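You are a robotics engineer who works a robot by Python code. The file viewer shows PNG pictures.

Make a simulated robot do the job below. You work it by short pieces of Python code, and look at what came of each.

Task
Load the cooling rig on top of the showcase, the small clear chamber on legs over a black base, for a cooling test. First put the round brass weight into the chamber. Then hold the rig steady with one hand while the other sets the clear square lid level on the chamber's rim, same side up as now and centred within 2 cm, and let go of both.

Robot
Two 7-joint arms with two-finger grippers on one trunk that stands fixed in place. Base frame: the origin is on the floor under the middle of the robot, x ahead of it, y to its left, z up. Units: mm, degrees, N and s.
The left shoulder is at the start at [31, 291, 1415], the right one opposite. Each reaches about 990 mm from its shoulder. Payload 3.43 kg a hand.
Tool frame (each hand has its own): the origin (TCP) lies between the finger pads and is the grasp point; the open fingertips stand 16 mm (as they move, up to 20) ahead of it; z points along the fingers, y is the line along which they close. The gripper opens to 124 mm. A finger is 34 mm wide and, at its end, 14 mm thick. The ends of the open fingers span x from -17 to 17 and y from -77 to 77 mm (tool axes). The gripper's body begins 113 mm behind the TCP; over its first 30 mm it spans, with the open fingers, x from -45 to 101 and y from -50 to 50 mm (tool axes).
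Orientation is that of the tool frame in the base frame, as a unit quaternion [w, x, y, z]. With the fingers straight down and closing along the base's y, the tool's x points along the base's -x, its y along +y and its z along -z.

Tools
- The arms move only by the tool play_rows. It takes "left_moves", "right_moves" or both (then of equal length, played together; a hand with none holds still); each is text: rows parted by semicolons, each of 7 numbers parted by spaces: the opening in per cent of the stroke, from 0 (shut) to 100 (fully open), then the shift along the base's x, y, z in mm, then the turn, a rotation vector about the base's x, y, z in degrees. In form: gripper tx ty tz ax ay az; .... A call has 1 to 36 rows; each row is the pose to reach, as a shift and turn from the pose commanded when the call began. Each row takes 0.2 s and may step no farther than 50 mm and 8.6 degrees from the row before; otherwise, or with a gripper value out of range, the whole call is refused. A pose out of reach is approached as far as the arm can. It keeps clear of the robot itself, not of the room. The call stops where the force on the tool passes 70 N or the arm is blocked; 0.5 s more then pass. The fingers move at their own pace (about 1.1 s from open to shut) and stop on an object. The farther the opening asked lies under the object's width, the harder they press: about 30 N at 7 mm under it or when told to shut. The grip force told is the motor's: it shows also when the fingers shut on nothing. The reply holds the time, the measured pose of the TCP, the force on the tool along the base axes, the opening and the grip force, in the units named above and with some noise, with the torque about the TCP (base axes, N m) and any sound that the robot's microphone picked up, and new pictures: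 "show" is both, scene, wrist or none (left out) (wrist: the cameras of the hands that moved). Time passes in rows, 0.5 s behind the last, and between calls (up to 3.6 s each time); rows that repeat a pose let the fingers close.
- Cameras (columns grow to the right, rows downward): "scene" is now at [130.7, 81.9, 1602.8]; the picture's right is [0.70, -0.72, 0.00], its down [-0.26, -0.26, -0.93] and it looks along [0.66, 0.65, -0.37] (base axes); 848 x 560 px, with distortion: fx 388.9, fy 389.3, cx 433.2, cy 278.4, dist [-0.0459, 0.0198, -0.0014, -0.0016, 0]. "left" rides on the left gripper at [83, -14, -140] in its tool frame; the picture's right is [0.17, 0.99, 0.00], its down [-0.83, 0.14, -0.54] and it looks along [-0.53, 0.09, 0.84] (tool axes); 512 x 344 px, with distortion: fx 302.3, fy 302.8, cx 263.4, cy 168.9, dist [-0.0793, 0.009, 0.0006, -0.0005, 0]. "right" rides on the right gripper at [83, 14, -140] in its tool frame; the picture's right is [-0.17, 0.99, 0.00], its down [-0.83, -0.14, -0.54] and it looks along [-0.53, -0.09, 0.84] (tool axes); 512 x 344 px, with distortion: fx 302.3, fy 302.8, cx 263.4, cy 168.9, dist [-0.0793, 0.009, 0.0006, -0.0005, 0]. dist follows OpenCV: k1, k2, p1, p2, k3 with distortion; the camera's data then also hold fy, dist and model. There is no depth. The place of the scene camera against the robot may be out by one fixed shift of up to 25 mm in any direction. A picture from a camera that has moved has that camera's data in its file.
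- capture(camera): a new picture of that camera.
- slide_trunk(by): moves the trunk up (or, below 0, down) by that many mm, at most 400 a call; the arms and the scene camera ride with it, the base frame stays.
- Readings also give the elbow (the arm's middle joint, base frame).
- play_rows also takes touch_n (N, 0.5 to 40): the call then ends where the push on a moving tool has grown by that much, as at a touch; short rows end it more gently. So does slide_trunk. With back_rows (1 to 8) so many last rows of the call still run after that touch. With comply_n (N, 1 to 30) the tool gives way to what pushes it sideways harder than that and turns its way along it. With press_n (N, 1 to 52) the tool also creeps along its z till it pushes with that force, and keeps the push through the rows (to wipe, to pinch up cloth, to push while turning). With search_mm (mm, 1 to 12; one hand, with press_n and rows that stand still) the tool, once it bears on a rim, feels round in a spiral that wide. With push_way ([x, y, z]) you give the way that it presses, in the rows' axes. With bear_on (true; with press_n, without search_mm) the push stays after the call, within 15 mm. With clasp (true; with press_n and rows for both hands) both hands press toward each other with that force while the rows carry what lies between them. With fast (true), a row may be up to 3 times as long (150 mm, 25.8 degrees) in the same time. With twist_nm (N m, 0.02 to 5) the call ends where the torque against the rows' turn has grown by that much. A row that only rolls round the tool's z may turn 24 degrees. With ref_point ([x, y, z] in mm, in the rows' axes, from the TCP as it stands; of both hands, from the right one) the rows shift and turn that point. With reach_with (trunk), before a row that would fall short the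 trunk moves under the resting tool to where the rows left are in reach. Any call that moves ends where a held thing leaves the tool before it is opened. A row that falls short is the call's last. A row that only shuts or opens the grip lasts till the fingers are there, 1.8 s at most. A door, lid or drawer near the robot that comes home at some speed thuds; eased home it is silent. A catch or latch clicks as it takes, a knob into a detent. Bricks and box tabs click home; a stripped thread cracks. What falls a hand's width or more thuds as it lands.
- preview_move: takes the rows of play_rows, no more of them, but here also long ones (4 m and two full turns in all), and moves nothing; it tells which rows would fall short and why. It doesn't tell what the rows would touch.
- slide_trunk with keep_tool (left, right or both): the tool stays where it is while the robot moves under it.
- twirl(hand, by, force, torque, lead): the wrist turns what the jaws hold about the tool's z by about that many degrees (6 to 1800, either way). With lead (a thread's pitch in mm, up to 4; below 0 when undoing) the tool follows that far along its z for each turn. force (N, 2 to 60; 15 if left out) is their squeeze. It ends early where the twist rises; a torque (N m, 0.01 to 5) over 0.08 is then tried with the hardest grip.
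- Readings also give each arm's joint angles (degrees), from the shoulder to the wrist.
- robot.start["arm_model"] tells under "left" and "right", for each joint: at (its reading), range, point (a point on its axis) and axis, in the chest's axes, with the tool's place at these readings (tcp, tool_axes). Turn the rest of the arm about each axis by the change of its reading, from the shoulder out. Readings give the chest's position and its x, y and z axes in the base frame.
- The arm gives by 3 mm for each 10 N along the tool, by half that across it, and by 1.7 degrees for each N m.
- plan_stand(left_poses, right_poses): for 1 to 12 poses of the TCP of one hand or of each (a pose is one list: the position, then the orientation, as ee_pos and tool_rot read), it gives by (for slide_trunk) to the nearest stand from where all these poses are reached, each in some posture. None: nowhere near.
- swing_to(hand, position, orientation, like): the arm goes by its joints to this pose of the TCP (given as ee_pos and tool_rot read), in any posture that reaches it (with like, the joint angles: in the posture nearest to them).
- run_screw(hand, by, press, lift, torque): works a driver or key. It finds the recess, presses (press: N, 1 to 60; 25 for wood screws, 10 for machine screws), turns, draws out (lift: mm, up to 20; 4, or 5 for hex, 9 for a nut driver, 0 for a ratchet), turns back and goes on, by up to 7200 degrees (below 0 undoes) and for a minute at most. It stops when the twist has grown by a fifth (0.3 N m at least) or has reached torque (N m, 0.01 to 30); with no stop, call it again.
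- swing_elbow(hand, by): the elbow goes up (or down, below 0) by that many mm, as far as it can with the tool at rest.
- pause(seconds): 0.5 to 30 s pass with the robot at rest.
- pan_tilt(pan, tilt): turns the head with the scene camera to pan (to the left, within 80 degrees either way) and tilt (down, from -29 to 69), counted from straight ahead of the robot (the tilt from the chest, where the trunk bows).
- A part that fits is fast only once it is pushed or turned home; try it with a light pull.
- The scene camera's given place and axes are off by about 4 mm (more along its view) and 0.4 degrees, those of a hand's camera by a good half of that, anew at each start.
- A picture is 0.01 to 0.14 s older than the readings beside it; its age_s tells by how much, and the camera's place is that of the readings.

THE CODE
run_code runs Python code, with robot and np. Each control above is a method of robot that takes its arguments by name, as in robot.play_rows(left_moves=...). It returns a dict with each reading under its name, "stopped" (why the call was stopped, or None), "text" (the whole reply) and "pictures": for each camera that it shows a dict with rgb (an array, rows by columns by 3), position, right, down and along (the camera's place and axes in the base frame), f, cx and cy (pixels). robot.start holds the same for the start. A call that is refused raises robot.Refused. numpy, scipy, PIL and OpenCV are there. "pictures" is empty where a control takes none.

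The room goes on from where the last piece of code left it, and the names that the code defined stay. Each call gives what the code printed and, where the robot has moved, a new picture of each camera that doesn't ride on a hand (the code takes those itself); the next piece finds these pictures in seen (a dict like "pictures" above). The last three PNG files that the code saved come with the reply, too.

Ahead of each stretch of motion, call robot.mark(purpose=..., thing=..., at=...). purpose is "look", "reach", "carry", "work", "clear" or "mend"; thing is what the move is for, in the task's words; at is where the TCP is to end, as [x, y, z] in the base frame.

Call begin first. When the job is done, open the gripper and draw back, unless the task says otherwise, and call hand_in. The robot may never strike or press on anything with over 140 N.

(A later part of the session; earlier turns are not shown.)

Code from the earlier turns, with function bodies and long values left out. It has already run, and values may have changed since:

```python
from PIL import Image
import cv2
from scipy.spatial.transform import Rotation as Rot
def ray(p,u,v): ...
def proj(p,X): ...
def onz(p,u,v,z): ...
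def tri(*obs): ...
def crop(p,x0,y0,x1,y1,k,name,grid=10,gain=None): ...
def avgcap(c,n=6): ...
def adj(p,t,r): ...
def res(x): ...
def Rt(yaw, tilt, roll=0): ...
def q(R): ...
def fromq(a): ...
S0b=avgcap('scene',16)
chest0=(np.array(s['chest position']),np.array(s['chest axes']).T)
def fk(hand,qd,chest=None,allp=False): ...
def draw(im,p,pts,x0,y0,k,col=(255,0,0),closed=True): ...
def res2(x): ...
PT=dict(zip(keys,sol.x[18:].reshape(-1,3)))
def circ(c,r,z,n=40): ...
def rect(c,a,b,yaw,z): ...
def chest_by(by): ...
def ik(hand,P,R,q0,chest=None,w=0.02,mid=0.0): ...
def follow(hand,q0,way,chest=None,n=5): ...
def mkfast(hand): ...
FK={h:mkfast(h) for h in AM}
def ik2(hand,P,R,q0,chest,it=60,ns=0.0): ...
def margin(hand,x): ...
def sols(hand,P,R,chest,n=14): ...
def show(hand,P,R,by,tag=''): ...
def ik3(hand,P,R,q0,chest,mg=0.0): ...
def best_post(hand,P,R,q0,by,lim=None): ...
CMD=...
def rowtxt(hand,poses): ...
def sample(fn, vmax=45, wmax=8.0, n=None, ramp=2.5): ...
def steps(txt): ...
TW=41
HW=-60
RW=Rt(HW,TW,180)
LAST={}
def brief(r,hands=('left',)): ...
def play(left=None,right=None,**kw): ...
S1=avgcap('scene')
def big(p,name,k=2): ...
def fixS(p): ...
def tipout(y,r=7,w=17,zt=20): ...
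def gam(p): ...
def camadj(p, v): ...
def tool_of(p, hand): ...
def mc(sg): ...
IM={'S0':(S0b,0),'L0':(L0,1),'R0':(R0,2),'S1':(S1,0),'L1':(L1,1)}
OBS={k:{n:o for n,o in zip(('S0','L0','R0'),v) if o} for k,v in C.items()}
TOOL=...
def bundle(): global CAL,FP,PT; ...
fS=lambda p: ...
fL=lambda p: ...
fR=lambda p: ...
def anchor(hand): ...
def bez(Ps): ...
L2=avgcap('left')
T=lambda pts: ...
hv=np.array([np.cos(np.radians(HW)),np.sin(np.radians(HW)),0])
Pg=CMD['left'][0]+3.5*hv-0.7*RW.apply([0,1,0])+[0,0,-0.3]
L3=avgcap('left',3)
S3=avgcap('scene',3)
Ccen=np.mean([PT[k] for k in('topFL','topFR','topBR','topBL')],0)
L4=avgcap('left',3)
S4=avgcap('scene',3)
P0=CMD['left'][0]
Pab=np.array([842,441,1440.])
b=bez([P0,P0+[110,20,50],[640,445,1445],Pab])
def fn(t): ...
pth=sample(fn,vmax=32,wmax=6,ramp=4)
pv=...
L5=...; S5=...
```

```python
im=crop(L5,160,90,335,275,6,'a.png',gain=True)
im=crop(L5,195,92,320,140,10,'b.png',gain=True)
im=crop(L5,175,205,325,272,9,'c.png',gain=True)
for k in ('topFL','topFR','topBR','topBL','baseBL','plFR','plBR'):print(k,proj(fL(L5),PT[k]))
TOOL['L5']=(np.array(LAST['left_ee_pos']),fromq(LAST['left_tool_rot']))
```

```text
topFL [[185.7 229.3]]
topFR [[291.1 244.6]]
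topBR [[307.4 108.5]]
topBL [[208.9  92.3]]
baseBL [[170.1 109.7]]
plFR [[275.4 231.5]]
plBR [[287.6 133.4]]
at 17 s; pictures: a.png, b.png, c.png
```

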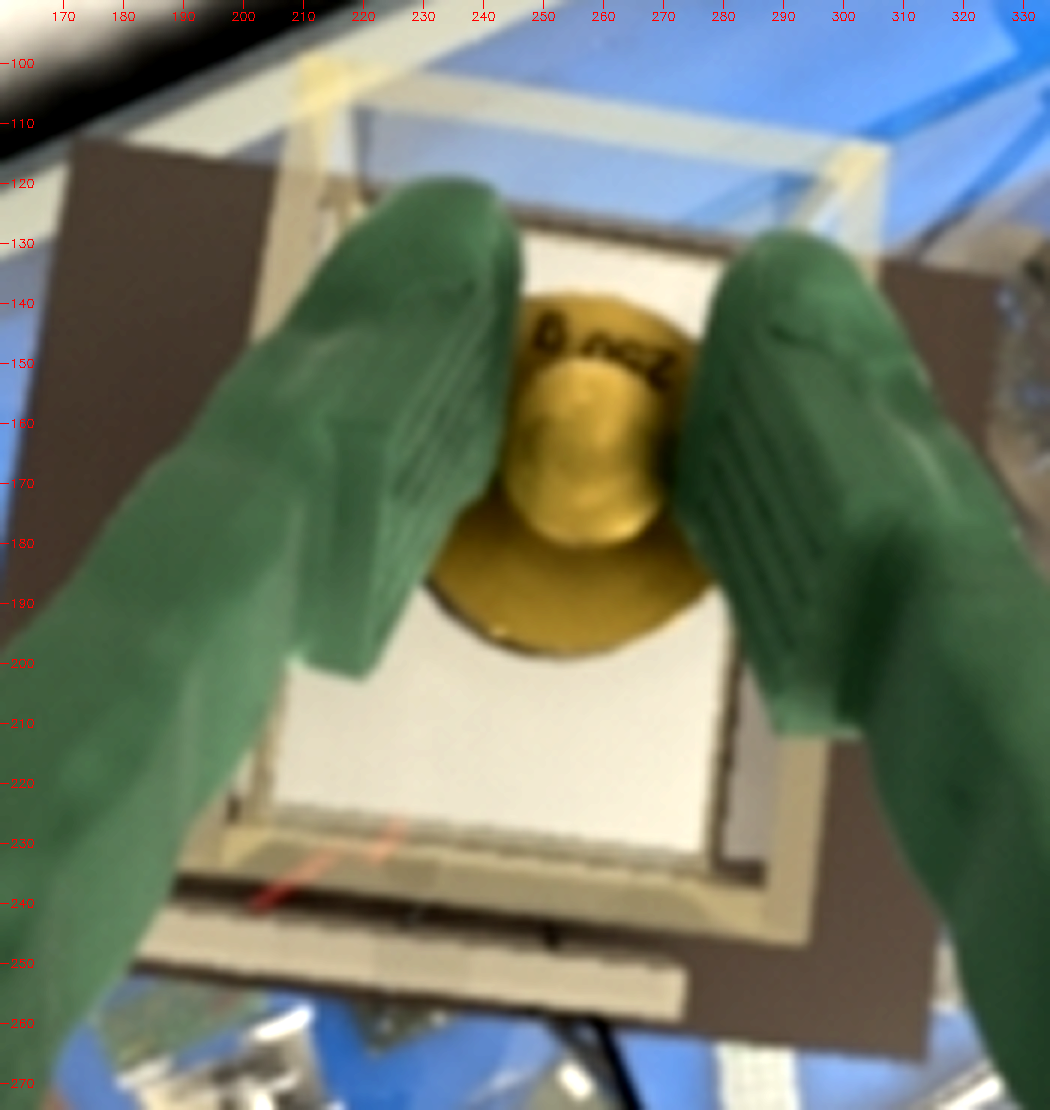

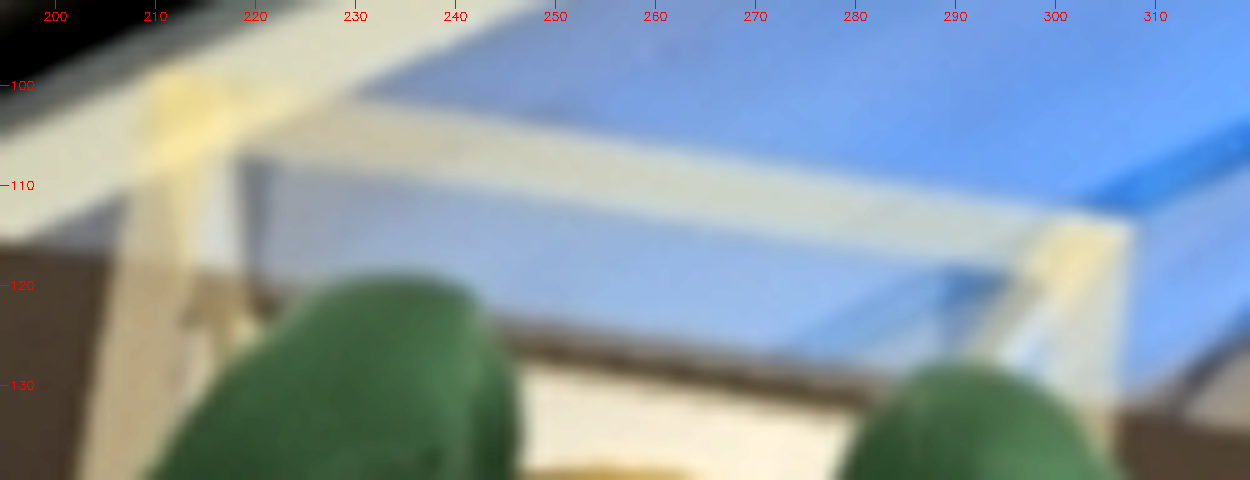

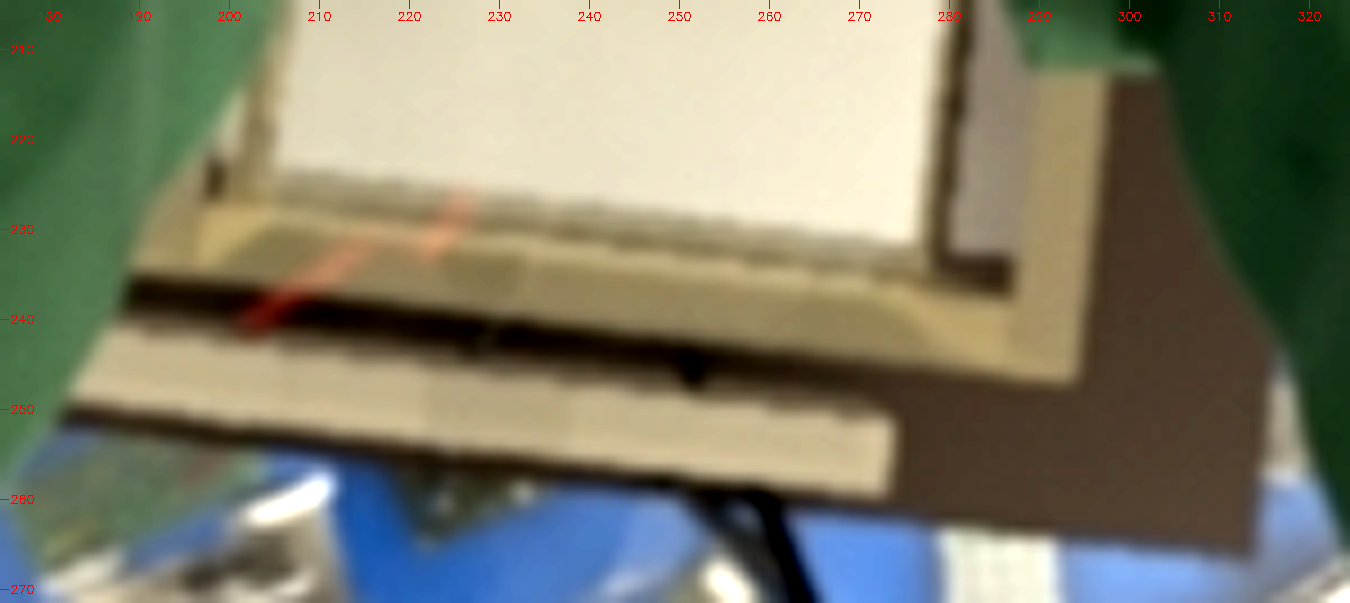

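```python
IM['L5']=(L5,1);IM['S5']=(S5,0);IM['L2']=(L2,1)
OBS['wk']['L2']=(256.6,159.5);OBS['wb']['L2']=(255,162.5)
for k,o in {'topBL':(209.3,98),'topBR':(307.8,113.7),'topFR':(294.2,247),'baseBL':(171.8,112),'panBR':(273.2,259.6)}.items():OBS[k]['L5']=o
OBS['baseFR']={'S0':(590,335.3),'L5':(313.8,266.5)};OBS['baseBR']={'S0':(609.5,303),'L5':(326.2,136)}
OBS['wk5']={'S5':(562.2,208.7),'L5':(257.3,165)}
bundle()
c=fL(L5);z=PT['topBR'][2]
A=[onz(c,*o,z) for o in [(209.3,98),(307.8,113.7),(294.2,247),(215.7,106.7),(299.7,119.7),(287.3,237.6)]]
print(np.array(A));print('outer',np.linalg.norm(A[0]-A[1]),np.linalg.norm(A[1]-A[2]),'inner',np.linalg.norm(A[3]-A[4]),np.linalg.norm(A[4]-A[5]),'centre',(A[0]+A[2])/2,'yaw',np.degrees(np.arctan2(*(A[1]-A[2])[1::-1])),np.degrees(np.arctan2(*(A[0]-A[1])[1::-1]))-90)
Cc=(A[0]+A[2])/2
```

```text
[[-3.74, 12.29, 19.27, 0.17, -0.33, -0.23], [3.65, -1.69, -2.15, -0.04, 0.01, 0.11], [-0.34, -2.14, 1.67, -0.12, 0.06, 0.09]] [ 11.9  56.1 -22.   23.  -22.3] 31.967329498412038 198
[ 0.4  0.3 -0.7  0.5 -0.1 -0.9  0.2  0.3  0.2  0.1 -0.   0.5 -0.4 -0.3
  0.3 -0.5  0.7  0.8  0.1  0.2  0.2 -0.2  1.6 -0.6  0.2 -0.1  0.7 -0.4
  0.3 -0.2 -0.4  0.3]
baseFL [ 745.8  526.2 1226.4]
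baseBL [ 910.3  555.5 1228.2]
panTL [ 767.4  493.8 1253.6]
panBL [ 757.8  491.3 1228.5]
panBR [ 774.9  380.5 1230.8]
led1 [ 763.   466.3 1240.8]
led2 [ 767.5  436.7 1241.3]
topFL [ 791.   471.5 1376.1]
topFR [ 803.8  393.7 1377.6]
topBR [ 906.1  411.6 1377. ]
topBL [ 892.6  488.9 1376.5]
plFR [ 808.   401.3 1333.5]
plBR [ 896.6  416.4 1333.4]
botFL [ 789.2  471.4 1286.1]
star [711.4 599.3 947.3]
ball [801.4 482.9 947.6]
pl1 [642.3 672.9 965.2]
pl2 [610.7 645.8 921.5]
wing [546.1 783.4 966.6]
wk [ 339.8  495.8 1234.2]
wb [ 339.6  495.7 1221.9]
baseFR [ 780.9  326.3 1226.7]
baseBR [ 945.7  356.4 1227. ]
wk5 [ 844.   439.9 1435. ]
[[ 892.4  488.8 1377. ]
 [ 906.   411.7 1377. ]
 [ 803.9  393.  1377. ]
 [ 887.3  481.9 1377. ]
 [ 899.   416.6 1377. ]
 [ 809.   400.  1377. ]]
outer 78.22363182534491 103.74321354545377 inner 66.31750692649526 91.50033948154426 centre [ 848.1  440.9 1377. ] yaw 10.390663763725305 10.027416556541269
at 17 s; pictures: none, as the robot has not moved
```

```python
wxy=onz(fL(L5),257.3,165,1428);print(wxy)
anchor('left');P0=CMD['left'][0];RC=Rt(10,TW,180)
Pt=np.r_[P0[:2]+(Cc-wxy)[:2],1385.];print(Pt)
robot.mark(purpose='carry',thing='round brass weight',at=[float(Pt[0]),float(Pt[1]),1377.])
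b=bez([P0,Pt+[0,0,45],Pt+[0,0,30],Pt])
pth=[(5,b(t),RC) for t in np.linspace(0,1,8)[1:]]+[(5,Pt-[0,0,1.3*i],RC) for i in range(1,13)]
r=play(left=pth,touch_n=2.2)
L6=avgcap('left',4);S6=avgcap('scene',4)
big(L6,'a.png')
crop(S6,505,190,610,300,9,'b.png')
```

```text
[ 845.2  439.6 1428. ]
[ 844.5  441.8 1385. ]
left err [ 2.7  0.5 10. ] [-0.1 -0.1  0. ]
stopped stopped in row 16 (left hand): the force on the tool changed by as much as was asked; the commanded pose now lies on the row's line, as far along as the tool got clock 21.1 chest [11.8, -0.4, 1419.5]
left ee_pos=[847.2, 442.3, 1379.4] wrist_force=[0.0, 0.4, -1.8] moment=[-0.03, 0.0, 0.0] finger_gap=17.9 finger_force=22.1 joint angles=[139.2, 0.0, 146.4, 52.4, 30.9, 28.0, 26.6] elbow=[360.1, 308.3, 1617.4]
["left joints allow a turn about the tool's z of: [0.0, -140.0]", "stopped in row 16 (left hand): the force on the tool changed by as much as was asked; the commanded pose now lies on the row's line, as far along as the tool got"]
at 21 s; pictures: scene, a.png, b.png
```

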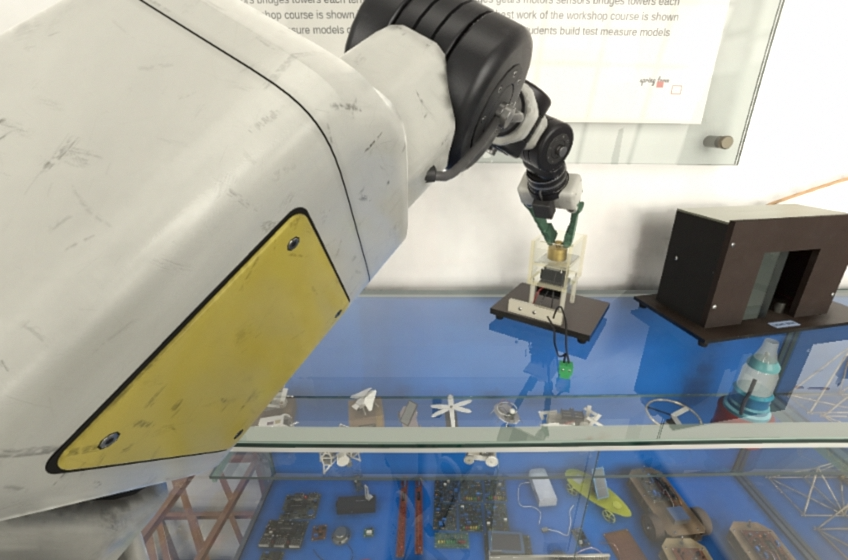

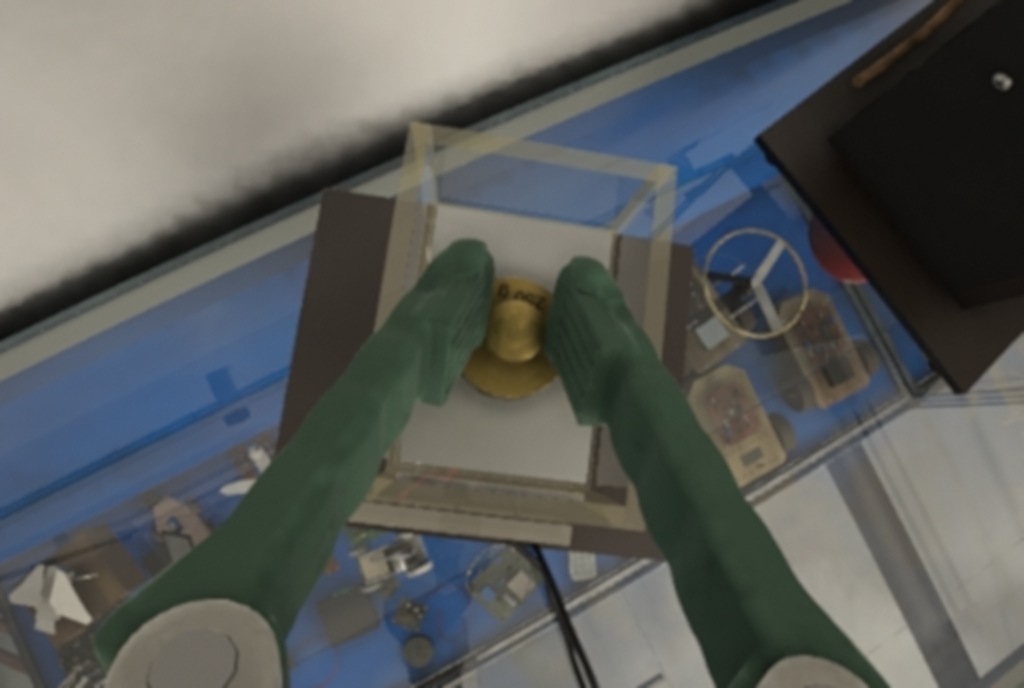

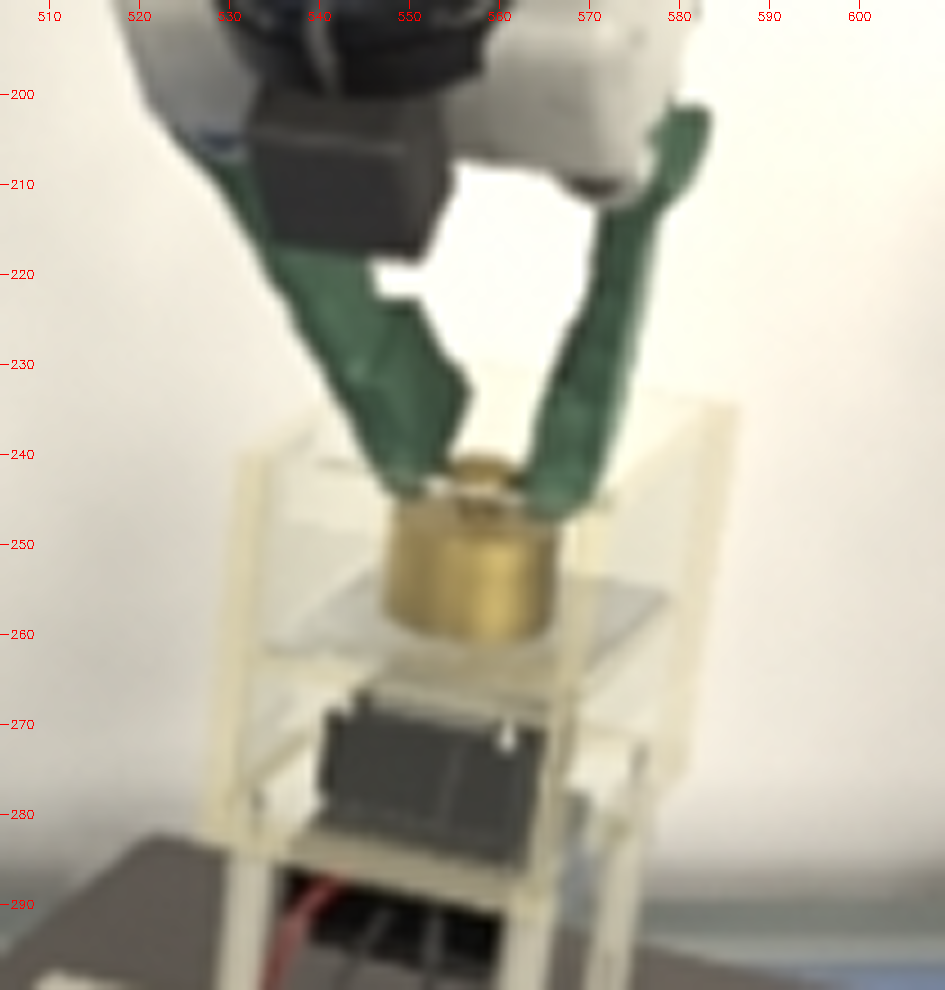

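```python
TOOL['L6']=(np.array(LAST['left_ee_pos']),fromq(LAST['left_tool_rot']))
CMD['left']=(np.array(LAST['left_ee_pos']),RC);P0=CMD['left'][0]
back=-np.array([np.cos(np.radians(10.2)),np.sin(np.radians(10.2)),0])
Pe=P0+back*22+[0,0,52]
robot.mark(purpose='clear',thing='round brass weight',at=[float(v) for v in Pe])
g=19.5
pth=[(5,P0+[0,0,-0.8],RC),(g,P0+[0,0,-0.8],RC),(g,P0+[0,0,3],RC),(g,P0+back*2+[0,0,14],RC),(g,P0+back*9+[0,0,33],RC),(g,Pe,RC)]
r=play(left=pth)
L7=avgcap('left',4);S7=avgcap('scene',4)
TOOL['L7']=(np.array(LAST['left_ee_pos']),fromq(LAST['left_tool_rot']))
big(L7,'a.png')
crop(S7,505,170,610,300,8,'b.png')
```

```text
left err [-1.5  1.6 -1.2] [ 0.  -0.3  0.2]
stopped None clock 23.7 chest [11.6, -0.6, 1419.6]
left ee_pos=[824.0, 440.0, 1430.2] wrist_force=[-0.5, 0.1, 0.4] moment=[0.0, -0.01, -0.01] finger_gap=23.3 finger_force=0.1 joint angles=[144.9, -1.2, 145.0, 55.4, 33.5, 30.5, 27.1] elbow=[339.3, 301.7, 1650.6]
["left joints allow a turn about the tool's z of: [0.0, -140.0]"]
at 24 s; pictures: scene, a.png, b.png
```

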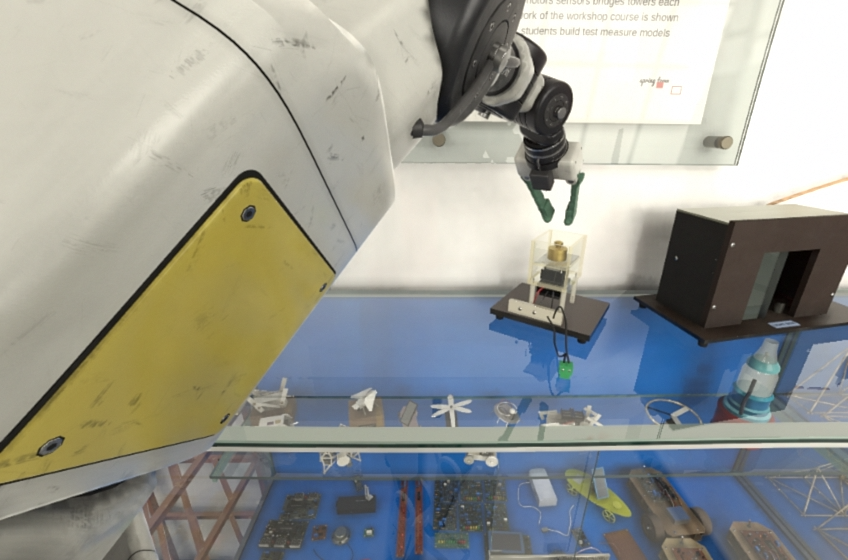

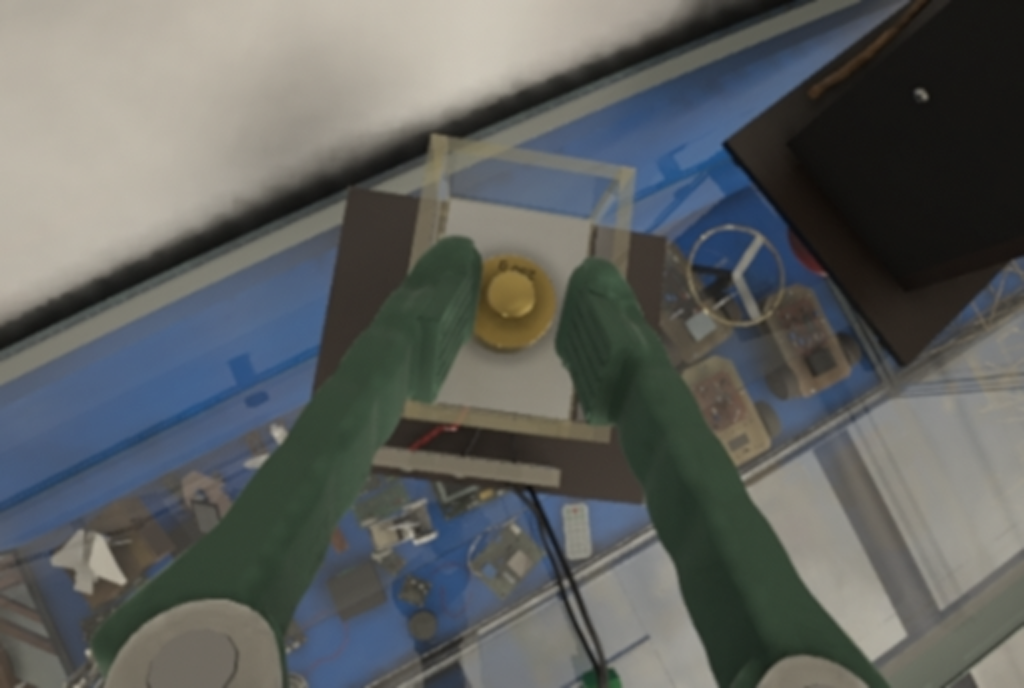

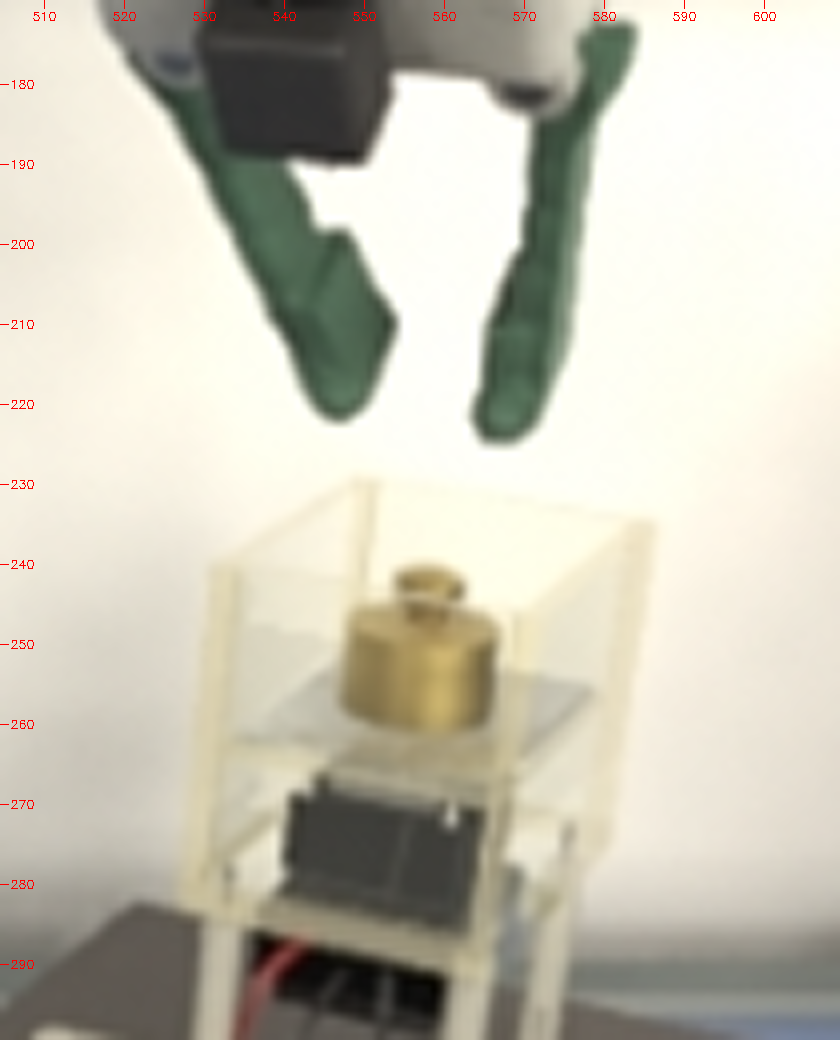

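```python
def box(x0,x1,y0,y1,z0,z1):
    return [[x0,y0,z0],[x1,y0,z0],[x1,y1,z0],[x0,y1,z0],[x0,y0,z0],[x0,y0,z1],[x1,y0,z1],[x1,y0,z0],[x1,y0,z1],[x1,y1,z1],[x1,y1,z0],[x1,y1,z1],[x0,y1,z1],[x0,y1,z0],[x0,y1,z1],[x0,y0,z1]]
a,b_=TOOL['L7'];im=crop(S7,490,70,600,230,7,'a.png');draw(im,fS(S7),a+b_.apply(box(-45,-20,-17,17,-150,-115)),490,70,7);draw(im,fS(S7),a+b_.apply([[0,0,0],[0,0,-245]]),490,70,7,(0,0,255));Image.fromarray(im).save('a.png')
a,b_=TOOL['L1'];im=crop(S1,130,120,350,340,5,'b.png');draw(im,fS(S1),a+b_.apply(box(-45,-20,-17,17,-150,-115)),130,120,5);draw(im,fS(S1),a+b_.apply([[0,0,0],[0,0,-245]]),130,120,5,(0,0,255));Image.fromarray(im).save('b.png')
print([onz(fS(S0b),*uv,1208) for uv in [(181.5,410.3),(237.5,411.3),(266.5,368.3),(218.5,368)]])
for tilt in (41,43,45):
    x,m,e=best_post('left',[848,441,1428],Rt(10,tilt,180),np.array([140,1,140,36,38,35,33.]),-90);print('Cl',tilt,x.round(),m,e)
    x,m,e=best_post('left',[262,660,1238],Rt(-135,tilt,180),np.array([152,40,130,76,48,94,-150.]),0);print('L',tilt,x.round(),m,e)
TL=44;HL=-135.5;RL=Rt(HL,TL,180)
Lc=np.array([262.5,660.]);PLpre=np.array([Lc[0]+14,Lc[1]+14,1295.])
anchor('left');P0=CMD['left'][0]
bL=bez([P0,[680,440,1430],[400,560,1310],PLpre])
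def fnL(t):return (19.5+(36-19.5)*t,bL(t),Rt(10+(HL-10)*t,TW+(TL-TW)*t,180))
pthL=sample(fnL,vmax=46,wmax=8.3,ramp=3);print(steps(rowtxt('left',pthL)))
print(robot.preview_move(left_moves=rowtxt('left',pthL+[(36,[262.5,660,1232],RL)]))['text'])
print([round((1470-(p[1]-p[2].apply([0,0,245]))[:2].sum())/1.414) for p in pthL])
```

```text
[array([ 196.3,  656.3, 1208. ]), array([ 253.1,  598.3, 1208. ]), array([ 327.9,  672.8, 1208. ]), array([ 270.4,  729.9, 1208. ])]
Cl 41 [138.   9. 149.  20.  45.  53.  41.] -2.2 0.0
L 41 [ 151.   40.  126.   76.   65.   89. -138.] 19.0 0.0
Cl 43 [138.   8. 139.  20.  54.  45.  50.] 8.2 0.0
L 43 [ 152.   42.  129.   75.   61.   92. -139.] 18.1 0.0
Cl 45 [138.   5. 126.  23.  59.  32.  57.] 20.9 0.0
L 45 [ 152.   40.  130.   77.   43.   93. -155.] 16.5 0.0
(21, np.float64(38.2), np.float64(7.9))
left hand would fall short: row 13, 14, 15, 16, 17, 18, 19, 20, 21, 22 (row 13: joint 3, 5 at its end (1 is at the shoulder); short by 18.0 mm and 4.0 degrees; another posture of the arm reaches the last pose; with reach_with the robot looks for a place from which the rows are in reach)
[278, 280, 281, 281, 278, 273, 268, 261, 253, 245, 237, 229, 221, 214, 208, 203, 200, 198, 197, 197, 197]
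at 24 s; pictures: scene, a.png, b.png
```

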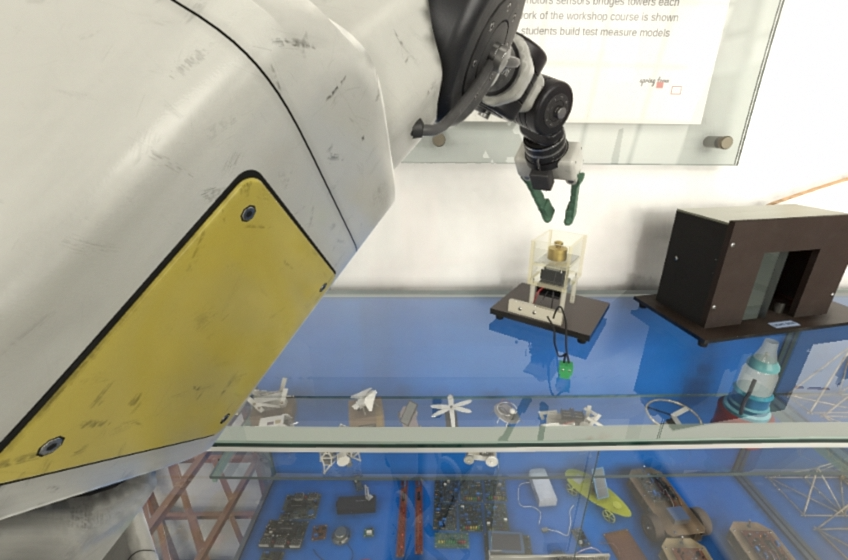

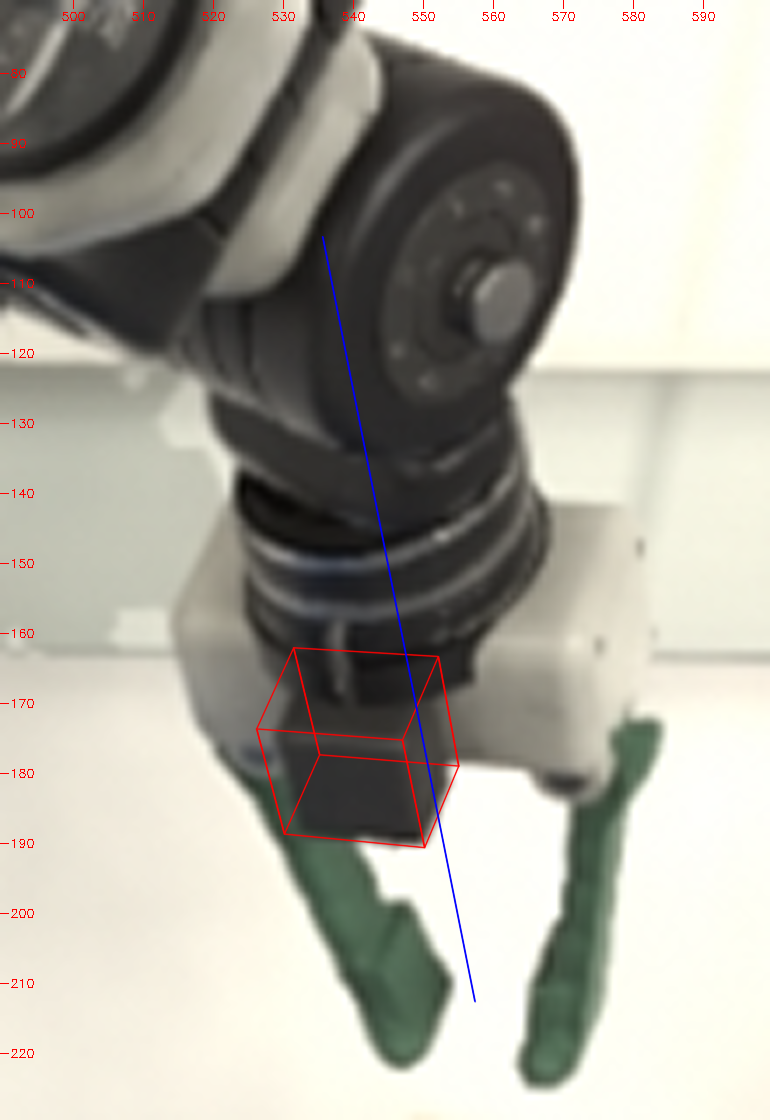

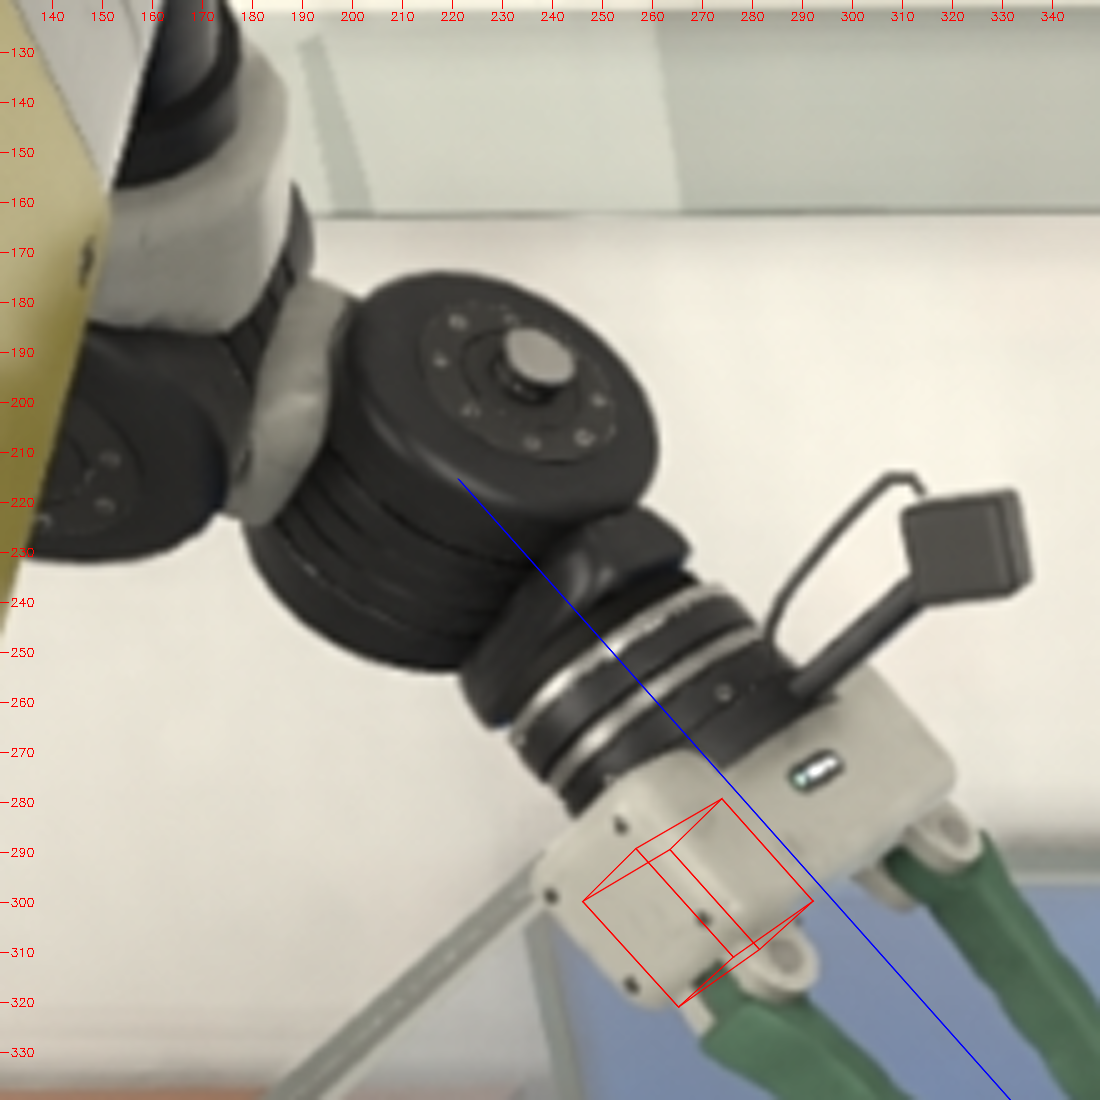

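```python
TL=45;RL=Rt(HL,TL,180)
for c2 in ([400,560,1310],[330,560,1310],[400,680,1310],[300,600,1300]):
  for pw in (1.3,1.7,2.2,3):
    bL=bez([P0,[640,450,1430],c2,PLpre])
    def fnL(t):return (19.5+(36-19.5)*t,bL(t),Rt(10+(HL-10)*t**pw,TW+(TL-TW)*t,180))
    pthL=sample(fnL,vmax=46,wmax=8.3,ramp=3)
    print(c2,pw,len(pthL),robot.preview_move(left_moves=rowtxt('left',pthL+[(36,[262.5,660,1232],RL)]))['text'][:190])
```

```text
[400, 560, 1310] 1.3 21 left hand would fall short: row 14, 15, 16, 17, 18, 19, 20, 21, 22 (row 14: joint 1, 3, 5 at its end (1 is at the shoulder); short by 9.0 mm and 3.0 degrees; another posture of the arm reach
[400, 560, 1310] 1.7 22 left hand would fall short: row 14, 15, 16, 17, 18, 19, 20, 21, 22, 23 (row 14: joint 1, 5 at its end (1 is at the shoulder); short by 6.0 mm and 2.0 degrees; another posture of the arm reac
[400, 560, 1310] 2.2 24 left hand would fall short: row 2, 3, 4, 15, 16, 17, 18, 19, 20, 21, 22, 23, 24, 25 (row 2: the arm would meet the robot's body; short by 9.0 mm and 0.0 degrees; another posture of the arm r
[400, 560, 1310] 3 25 left hand would fall short: row 1, 2, 3, 4, 5, 7, 8, 16, 17, 18, 19, 20, 21, 22, 23, 24, 25, 26 (row 1: the arm would meet the robot's body; short by 11.0 mm and 0.0 degrees; another posture
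[330, 560, 1310] 1.3 21 left hand would fall short: row 13, 14, 15, 16, 17, 18, 19, 20, 21, 22 (row 13: joint 1, 5 at its end (1 is at the shoulder); short by 8.0 mm and 2.0 degrees; another posture of the arm reac
[330, 560, 1310] 1.7 23 left hand would fall short: row 14, 15, 16, 17, 18, 19, 20, 21, 22, 23, 24 (row 14: joint 1, 5 at its end (1 is at the shoulder); short by 9.0 mm and 3.0 degrees; another posture of the arm 
[330, 560, 1310] 2.2 24 left hand would fall short: row 1, 2, 3, 4, 15, 16, 17, 18, 19, 20, 21, 22, 23, 24, 25 (row 1: the arm would meet the robot's body; short by 11.0 mm and 0.0 degrees; another posture of the a
[330, 560, 1310] 3 26 left hand would fall short: row 1, 2, 3, 4, 5, 6, 7, 8, 9, 16, 17, 18, 19, 20, 21, 22, 23, 24, 25, 26, 27 (row 1: the arm would meet the robot's body; short by 11.0 mm and 0.0 degrees; anoth
[400, 680, 1310] 1.3 21 left hand would fall short: row 13, 14, 15, 16, 17, 18, 19, 20, 21, 22 (row 13: joint 1, 3 at its end (1 is at the shoulder); short by 29.0 mm and 8.0 degrees; another posture of the arm rea
[400, 680, 1310] 1.7 23 left hand would fall short: row 14, 15, 16, 17, 18, 19, 20, 21, 22, 23, 24 (row 14: joint 1, 5 at its end (1 is at the shoulder); short by 21.0 mm and 6.0 degrees; another posture of the arm
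[400, 680, 1310] 2.2 24 left hand would fall short: row 2, 14, 15, 16, 17, 18, 19, 20, 21, 22, 23, 24, 25 (row 2: the arm would meet the robot's body; short by 8.0 mm and 0.0 degrees; another posture of the arm rea
[400, 680, 1310] 3 26 left hand would fall short: row 2, 3, 4, 15, 16, 17, 18, 19, 20, 21, 22, 23, 24, 25, 26, 27 (row 2: the arm would meet the robot's body; short by 9.0 mm and 0.0 degrees; another posture of t
[300, 600, 1300] 1.3 21 left hand would fall short: row 13, 14, 15, 16, 17, 18, 19, 20, 21, 22 (row 13: joint 1, 5 at its end (1 is at the shoulder); short by 27.0 mm and 7.0 degrees; another posture of the arm rea
[300, 600, 1300] 1.7 23 left hand would fall short: row 14, 15, 16, 17, 18, 19, 20, 21, 22, 23, 24 (row 14: joint 1, 5 at its end (1 is at the shoulder); short by 24.0 mm and 7.0 degrees; another posture of the arm
[300, 600, 1300] 2.2 25 left hand would fall short: row 2, 3, 4, 15, 16, 17, 18, 19, 20, 21, 22, 23, 24, 25, 26 (row 2: the arm would meet the robot's body; short by 9.0 mm and 0.0 degrees; another posture of the a
[300, 600, 1300] 3 26 left hand would fall short: row 1, 2, 3, 4, 5, 6, 7, 8, 9, 10, 11, 15, 16, 17, 18, 19, 20, 21, 22, 23, 24, 25, 26, 27 (row 1: the arm would meet the robot's body; short by 11.0 mm and 0.0 de
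at 24 s; pictures: scene
```

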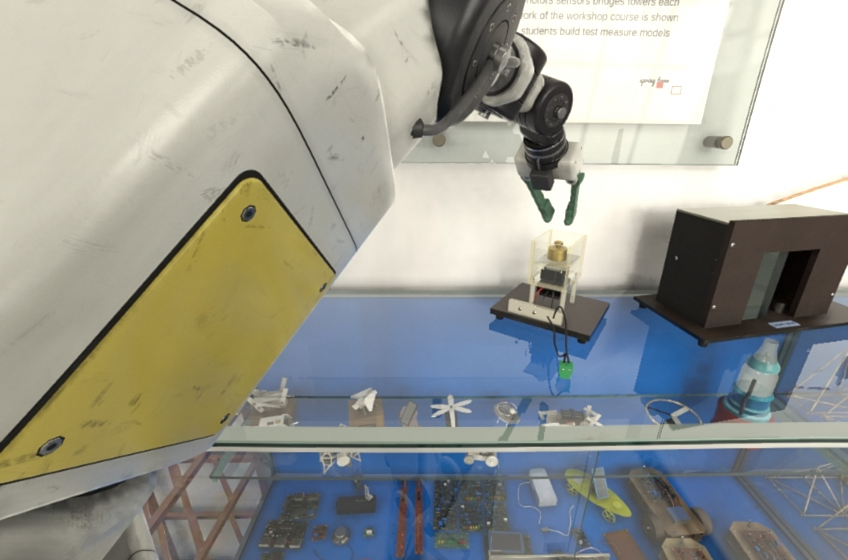

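```python
qC=np.array(LAST['left_joint angles'])
qLp,m,e=best_post('left',PLpre,RL,np.array([152,40,130,76,55,94,-140.]),0);print(qLp,m,e)
def hts(M):
    z=M[:,2];hd=np.degrees(np.arctan2(z[1],z[0]));tl=np.degrees(np.arccos(-z[2]));ro=np.degrees((Rt(hd,tl,180).inv()*Rot.from_matrix(M)).as_rotvec()[2]);return np.array([hd,tl,ro])
for t in np.linspace(0,1,9):
    p,M,_,_=FK['left'](qC+(qLp-qC)*t,chest0);print(p,hts(M))
qq=qLp
for hd in (-125,-110,-95,-80,-65,-50,-30):
    row=[]
    for xy in ((330,600),(400,550),(400,450),(480,480),(480,400),(560,400),(560,480)):
        x,m,e=best_post('left',[*xy,1280],Rt(hd,44,180),np.array([156,25,130,95,68,40-(hd+50)*0.5,-60+(hd+50)*0.9]),0);row.append(float(m) if e<1 else None)
    print(hd,row)
```

```text
[ 158.2   39.7  133.2   72.    32.9  102.7 -160.2] 11.8 0.0
[ 823.1  439.3 1430.4] [10.1 41.2 -0.1]
[ 767.   517.6 1407.9] [18.6 32.4 23.7]
[ 701.2  580.8 1384. ] [27.4 23.  48.5]
[ 629.1  628.2 1360.2] [38.5 13.  76.5]
[ 553.9  660.3 1338.2] [ 82.7   3.3 138.4]
[ 478.8  678.2 1319.6] [-158.3    9.3  -84. ]
[ 406.4  684.4 1305.7] [-145.4   20.8  -51.8]
[ 338.5  681.9 1297.4] [-139.4   32.7  -25.4]
[ 276.5  674.  1295. ] [-135.5   45.    -0. ]
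-125 [4.1, -11.3, -6.2, None, None, None, None]
-110 [2.5, -7.9, 4.5, None, -14.9, None, None]
-95 [1.8, 3.5, 11.1, -5.2, 2.1, None, None]
-80 [2.2, 7.7, 9.9, 7.0, 8.5, 1.2, -7.7]
-65 [2.8, 7.4, 9.3, 12.1, 12.5, 7.9, 6.4]
-50 [3.6, 7.7, 9.1, 11.8, 12.1, 12.2, 12.7]
-30 [5.0, 8.7, None, 12.5, 12.5, 16.2, 16.5]
at 24 s; pictures: none, as the robot has not moved
```

```python
off=P0-FK['left'](qC,chest0)[0]
def fnL(t):
    p,M,_,_=FK['left'](qC+(qLp-qC)*t,chest0);p=p+(1-t)*off
    st=P0+(PLpre-P0)*t;p=0.55*p+0.45*st;p[2]+=60*t*(1-t)**2
    return (19.5+(36-19.5)*min(1,2*t),p,Rot.from_matrix(M))
pthL=sample(fnL,vmax=46,wmax=8.3,ramp=3);print(steps(rowtxt('left',pthL)),[p[1].round().tolist() for p in pthL[:5]])
PLg=np.array([262.5,660,1232])
pv=robot.preview_move(left_moves=rowtxt('left',pthL+[(36,PLg,RL)]))['text'];print(pv)
for dip in (0,8,14,20):
    bb=bez([PLg,PLg+[20,-20,70],[430,480,1290],[600,440,1400],[800,435,1435]])
    ret=[(10,bb(t),Rt(HL+(10-HL)*t,TL-dip*np.sin(np.pi*t)**2,180)) for t in np.linspace(0,1,13)[1:]]
    print(dip,robot.preview_move(left_moves=rowtxt('left',pthL[::2]+[(36,PLg,RL)]+ret))['text'][:200])
```

```text
(24, np.float64(35.1), np.float64(9.6)) [[818.0, 447.0, 1429.0], [803.0, 461.0, 1426.0], [779.0, 483.0, 1420.0], [752.0, 504.0, 1413.0], [724.0, 525.0, 1406.0]]
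every row is in reach
0 left hand would fall short: row 16, 17, 18, 19, 20, 21, 22, 23, 24, 25 (row 16: joint 1, 7 at its end (1 is at the shoulder); short by 30.0 mm and 10.0 degrees; another posture of the arm reaches the 
8 left hand would fall short: row 25 (row 25: the arm would meet the robot's body; short by 32.0 mm and 6.0 degrees; another posture of the arm reaches the last pose; with reach_with the robot looks for
14 left hand would fall short: row 25 (row 25: the arm would meet the robot's body; short by 32.0 mm and 6.0 degrees; another posture of the arm reaches the last pose; with reach_with the robot looks for
20 left hand would fall short: row 25 (row 25: the arm would meet the robot's body; short by 31.0 mm and 6.0 degrees; another posture of the arm reaches the last pose; with reach_with the robot looks for
at 24 s; pictures: scene
```

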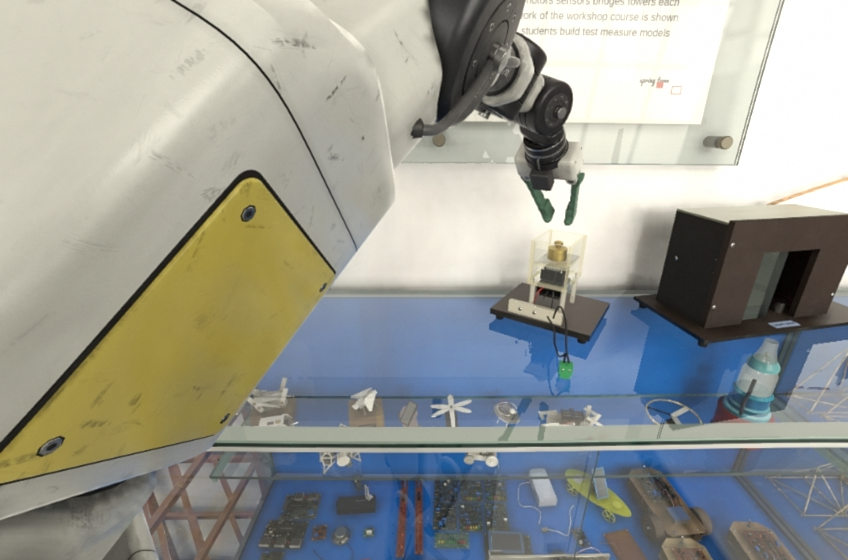

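```python
robot.mark(purpose='reach',thing='clear square lid',at=[float(v) for v in PLg])
r=play(left=pthL)
L8=avgcap('left',8);S8=avgcap('scene',8)
TOOL['L8']=(np.array(LAST['left_ee_pos']),fromq(LAST['left_tool_rot']))
big(L8,'a.png')
crop(S8,160,310,300,440,8,'b.png')
```

```text
left err [-0.6 -2.3 -0. ] [ 0.   0.1 -0.1]
stopped None clock 29.5 chest [12.0, 0.8, 1419.6]
left ee_pos=[275.9, 671.7, 1295.0] wrist_force=[-0.1, -0.3, -0.6] moment=[-0.02, -0.03, 0.0] finger_gap=44.9 finger_force=0.0 joint angles=[161.2, 45.7, 137.1, 69.3, 50.3, 107.6, -138.6] elbow=[189.3, 583.3, 1612.1]
["left joints allow a turn about the tool's z of: [10.0, -360.0]"]
at 30 s; pictures: scene, a.png, b.png
```

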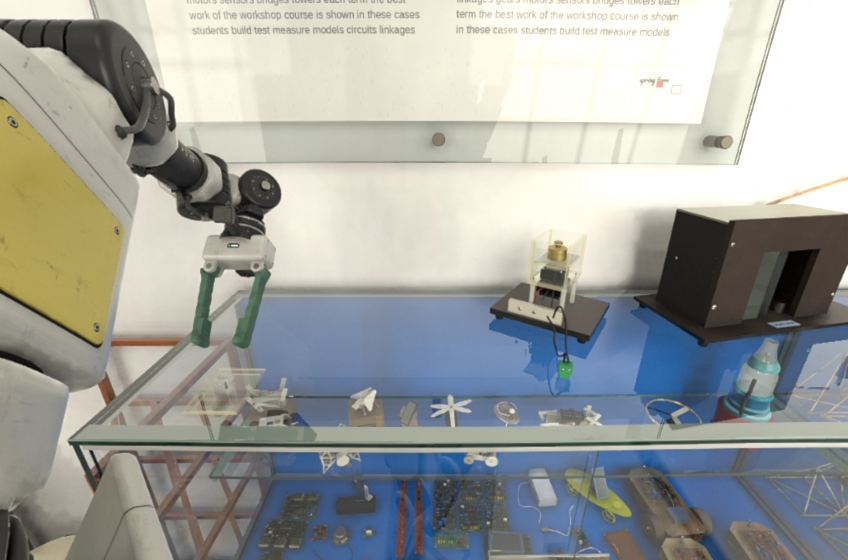

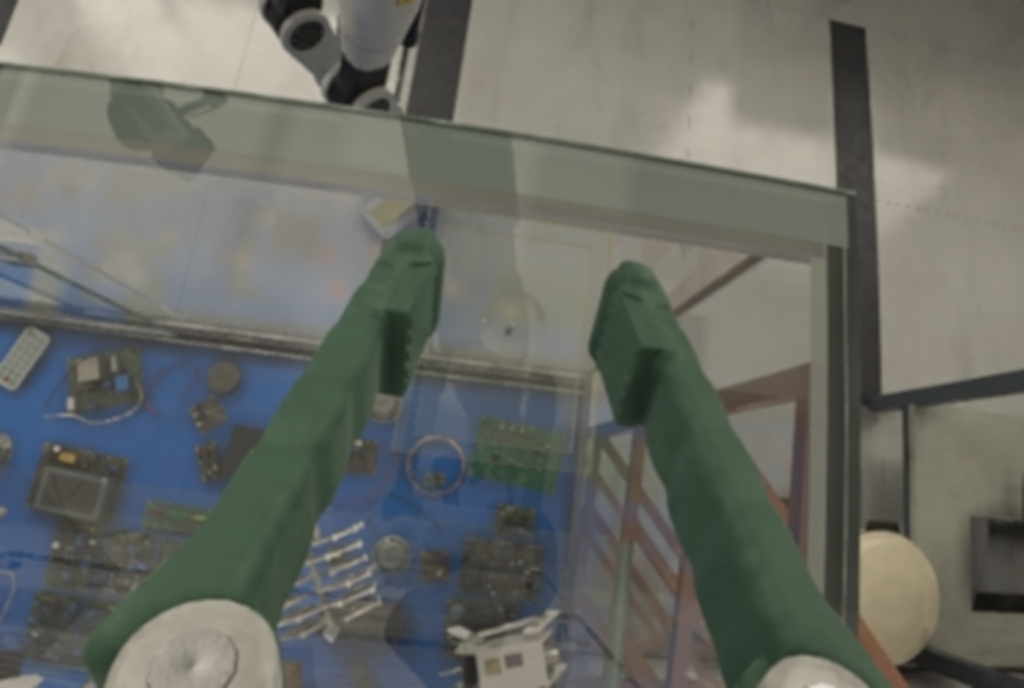

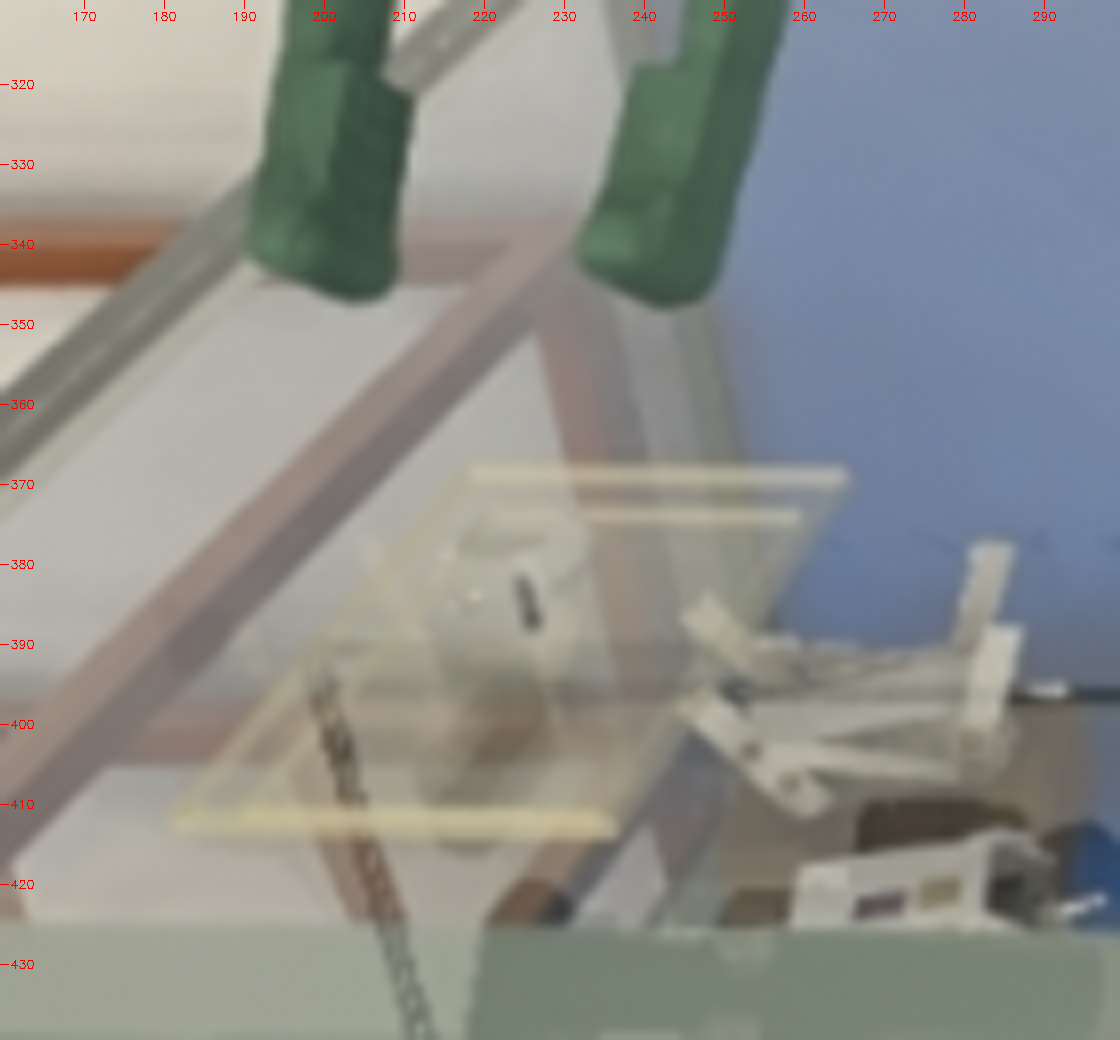

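```python
L8=avgcap('left',20)
def enh(p,sig=6,k=5):
    f=p['rgb'].astype(np.float32);z=dict(p);bl=cv2.GaussianBlur(f,(0,0),sig)
    z['rgb']=np.clip(128+(f-bl)*k+(bl-110)*0.5,0,255).astype(np.uint8);return z
crop(enh(L8),185,95,320,255,7,'a.png')
crop(enh(L8,8,7),228,135,283,192,18,'b.png')
crop(enh(S8,8,3),205,365,245,405,24,'c.png')
```

```text
at 30 s; pictures: a.png, b.png, c.png
```

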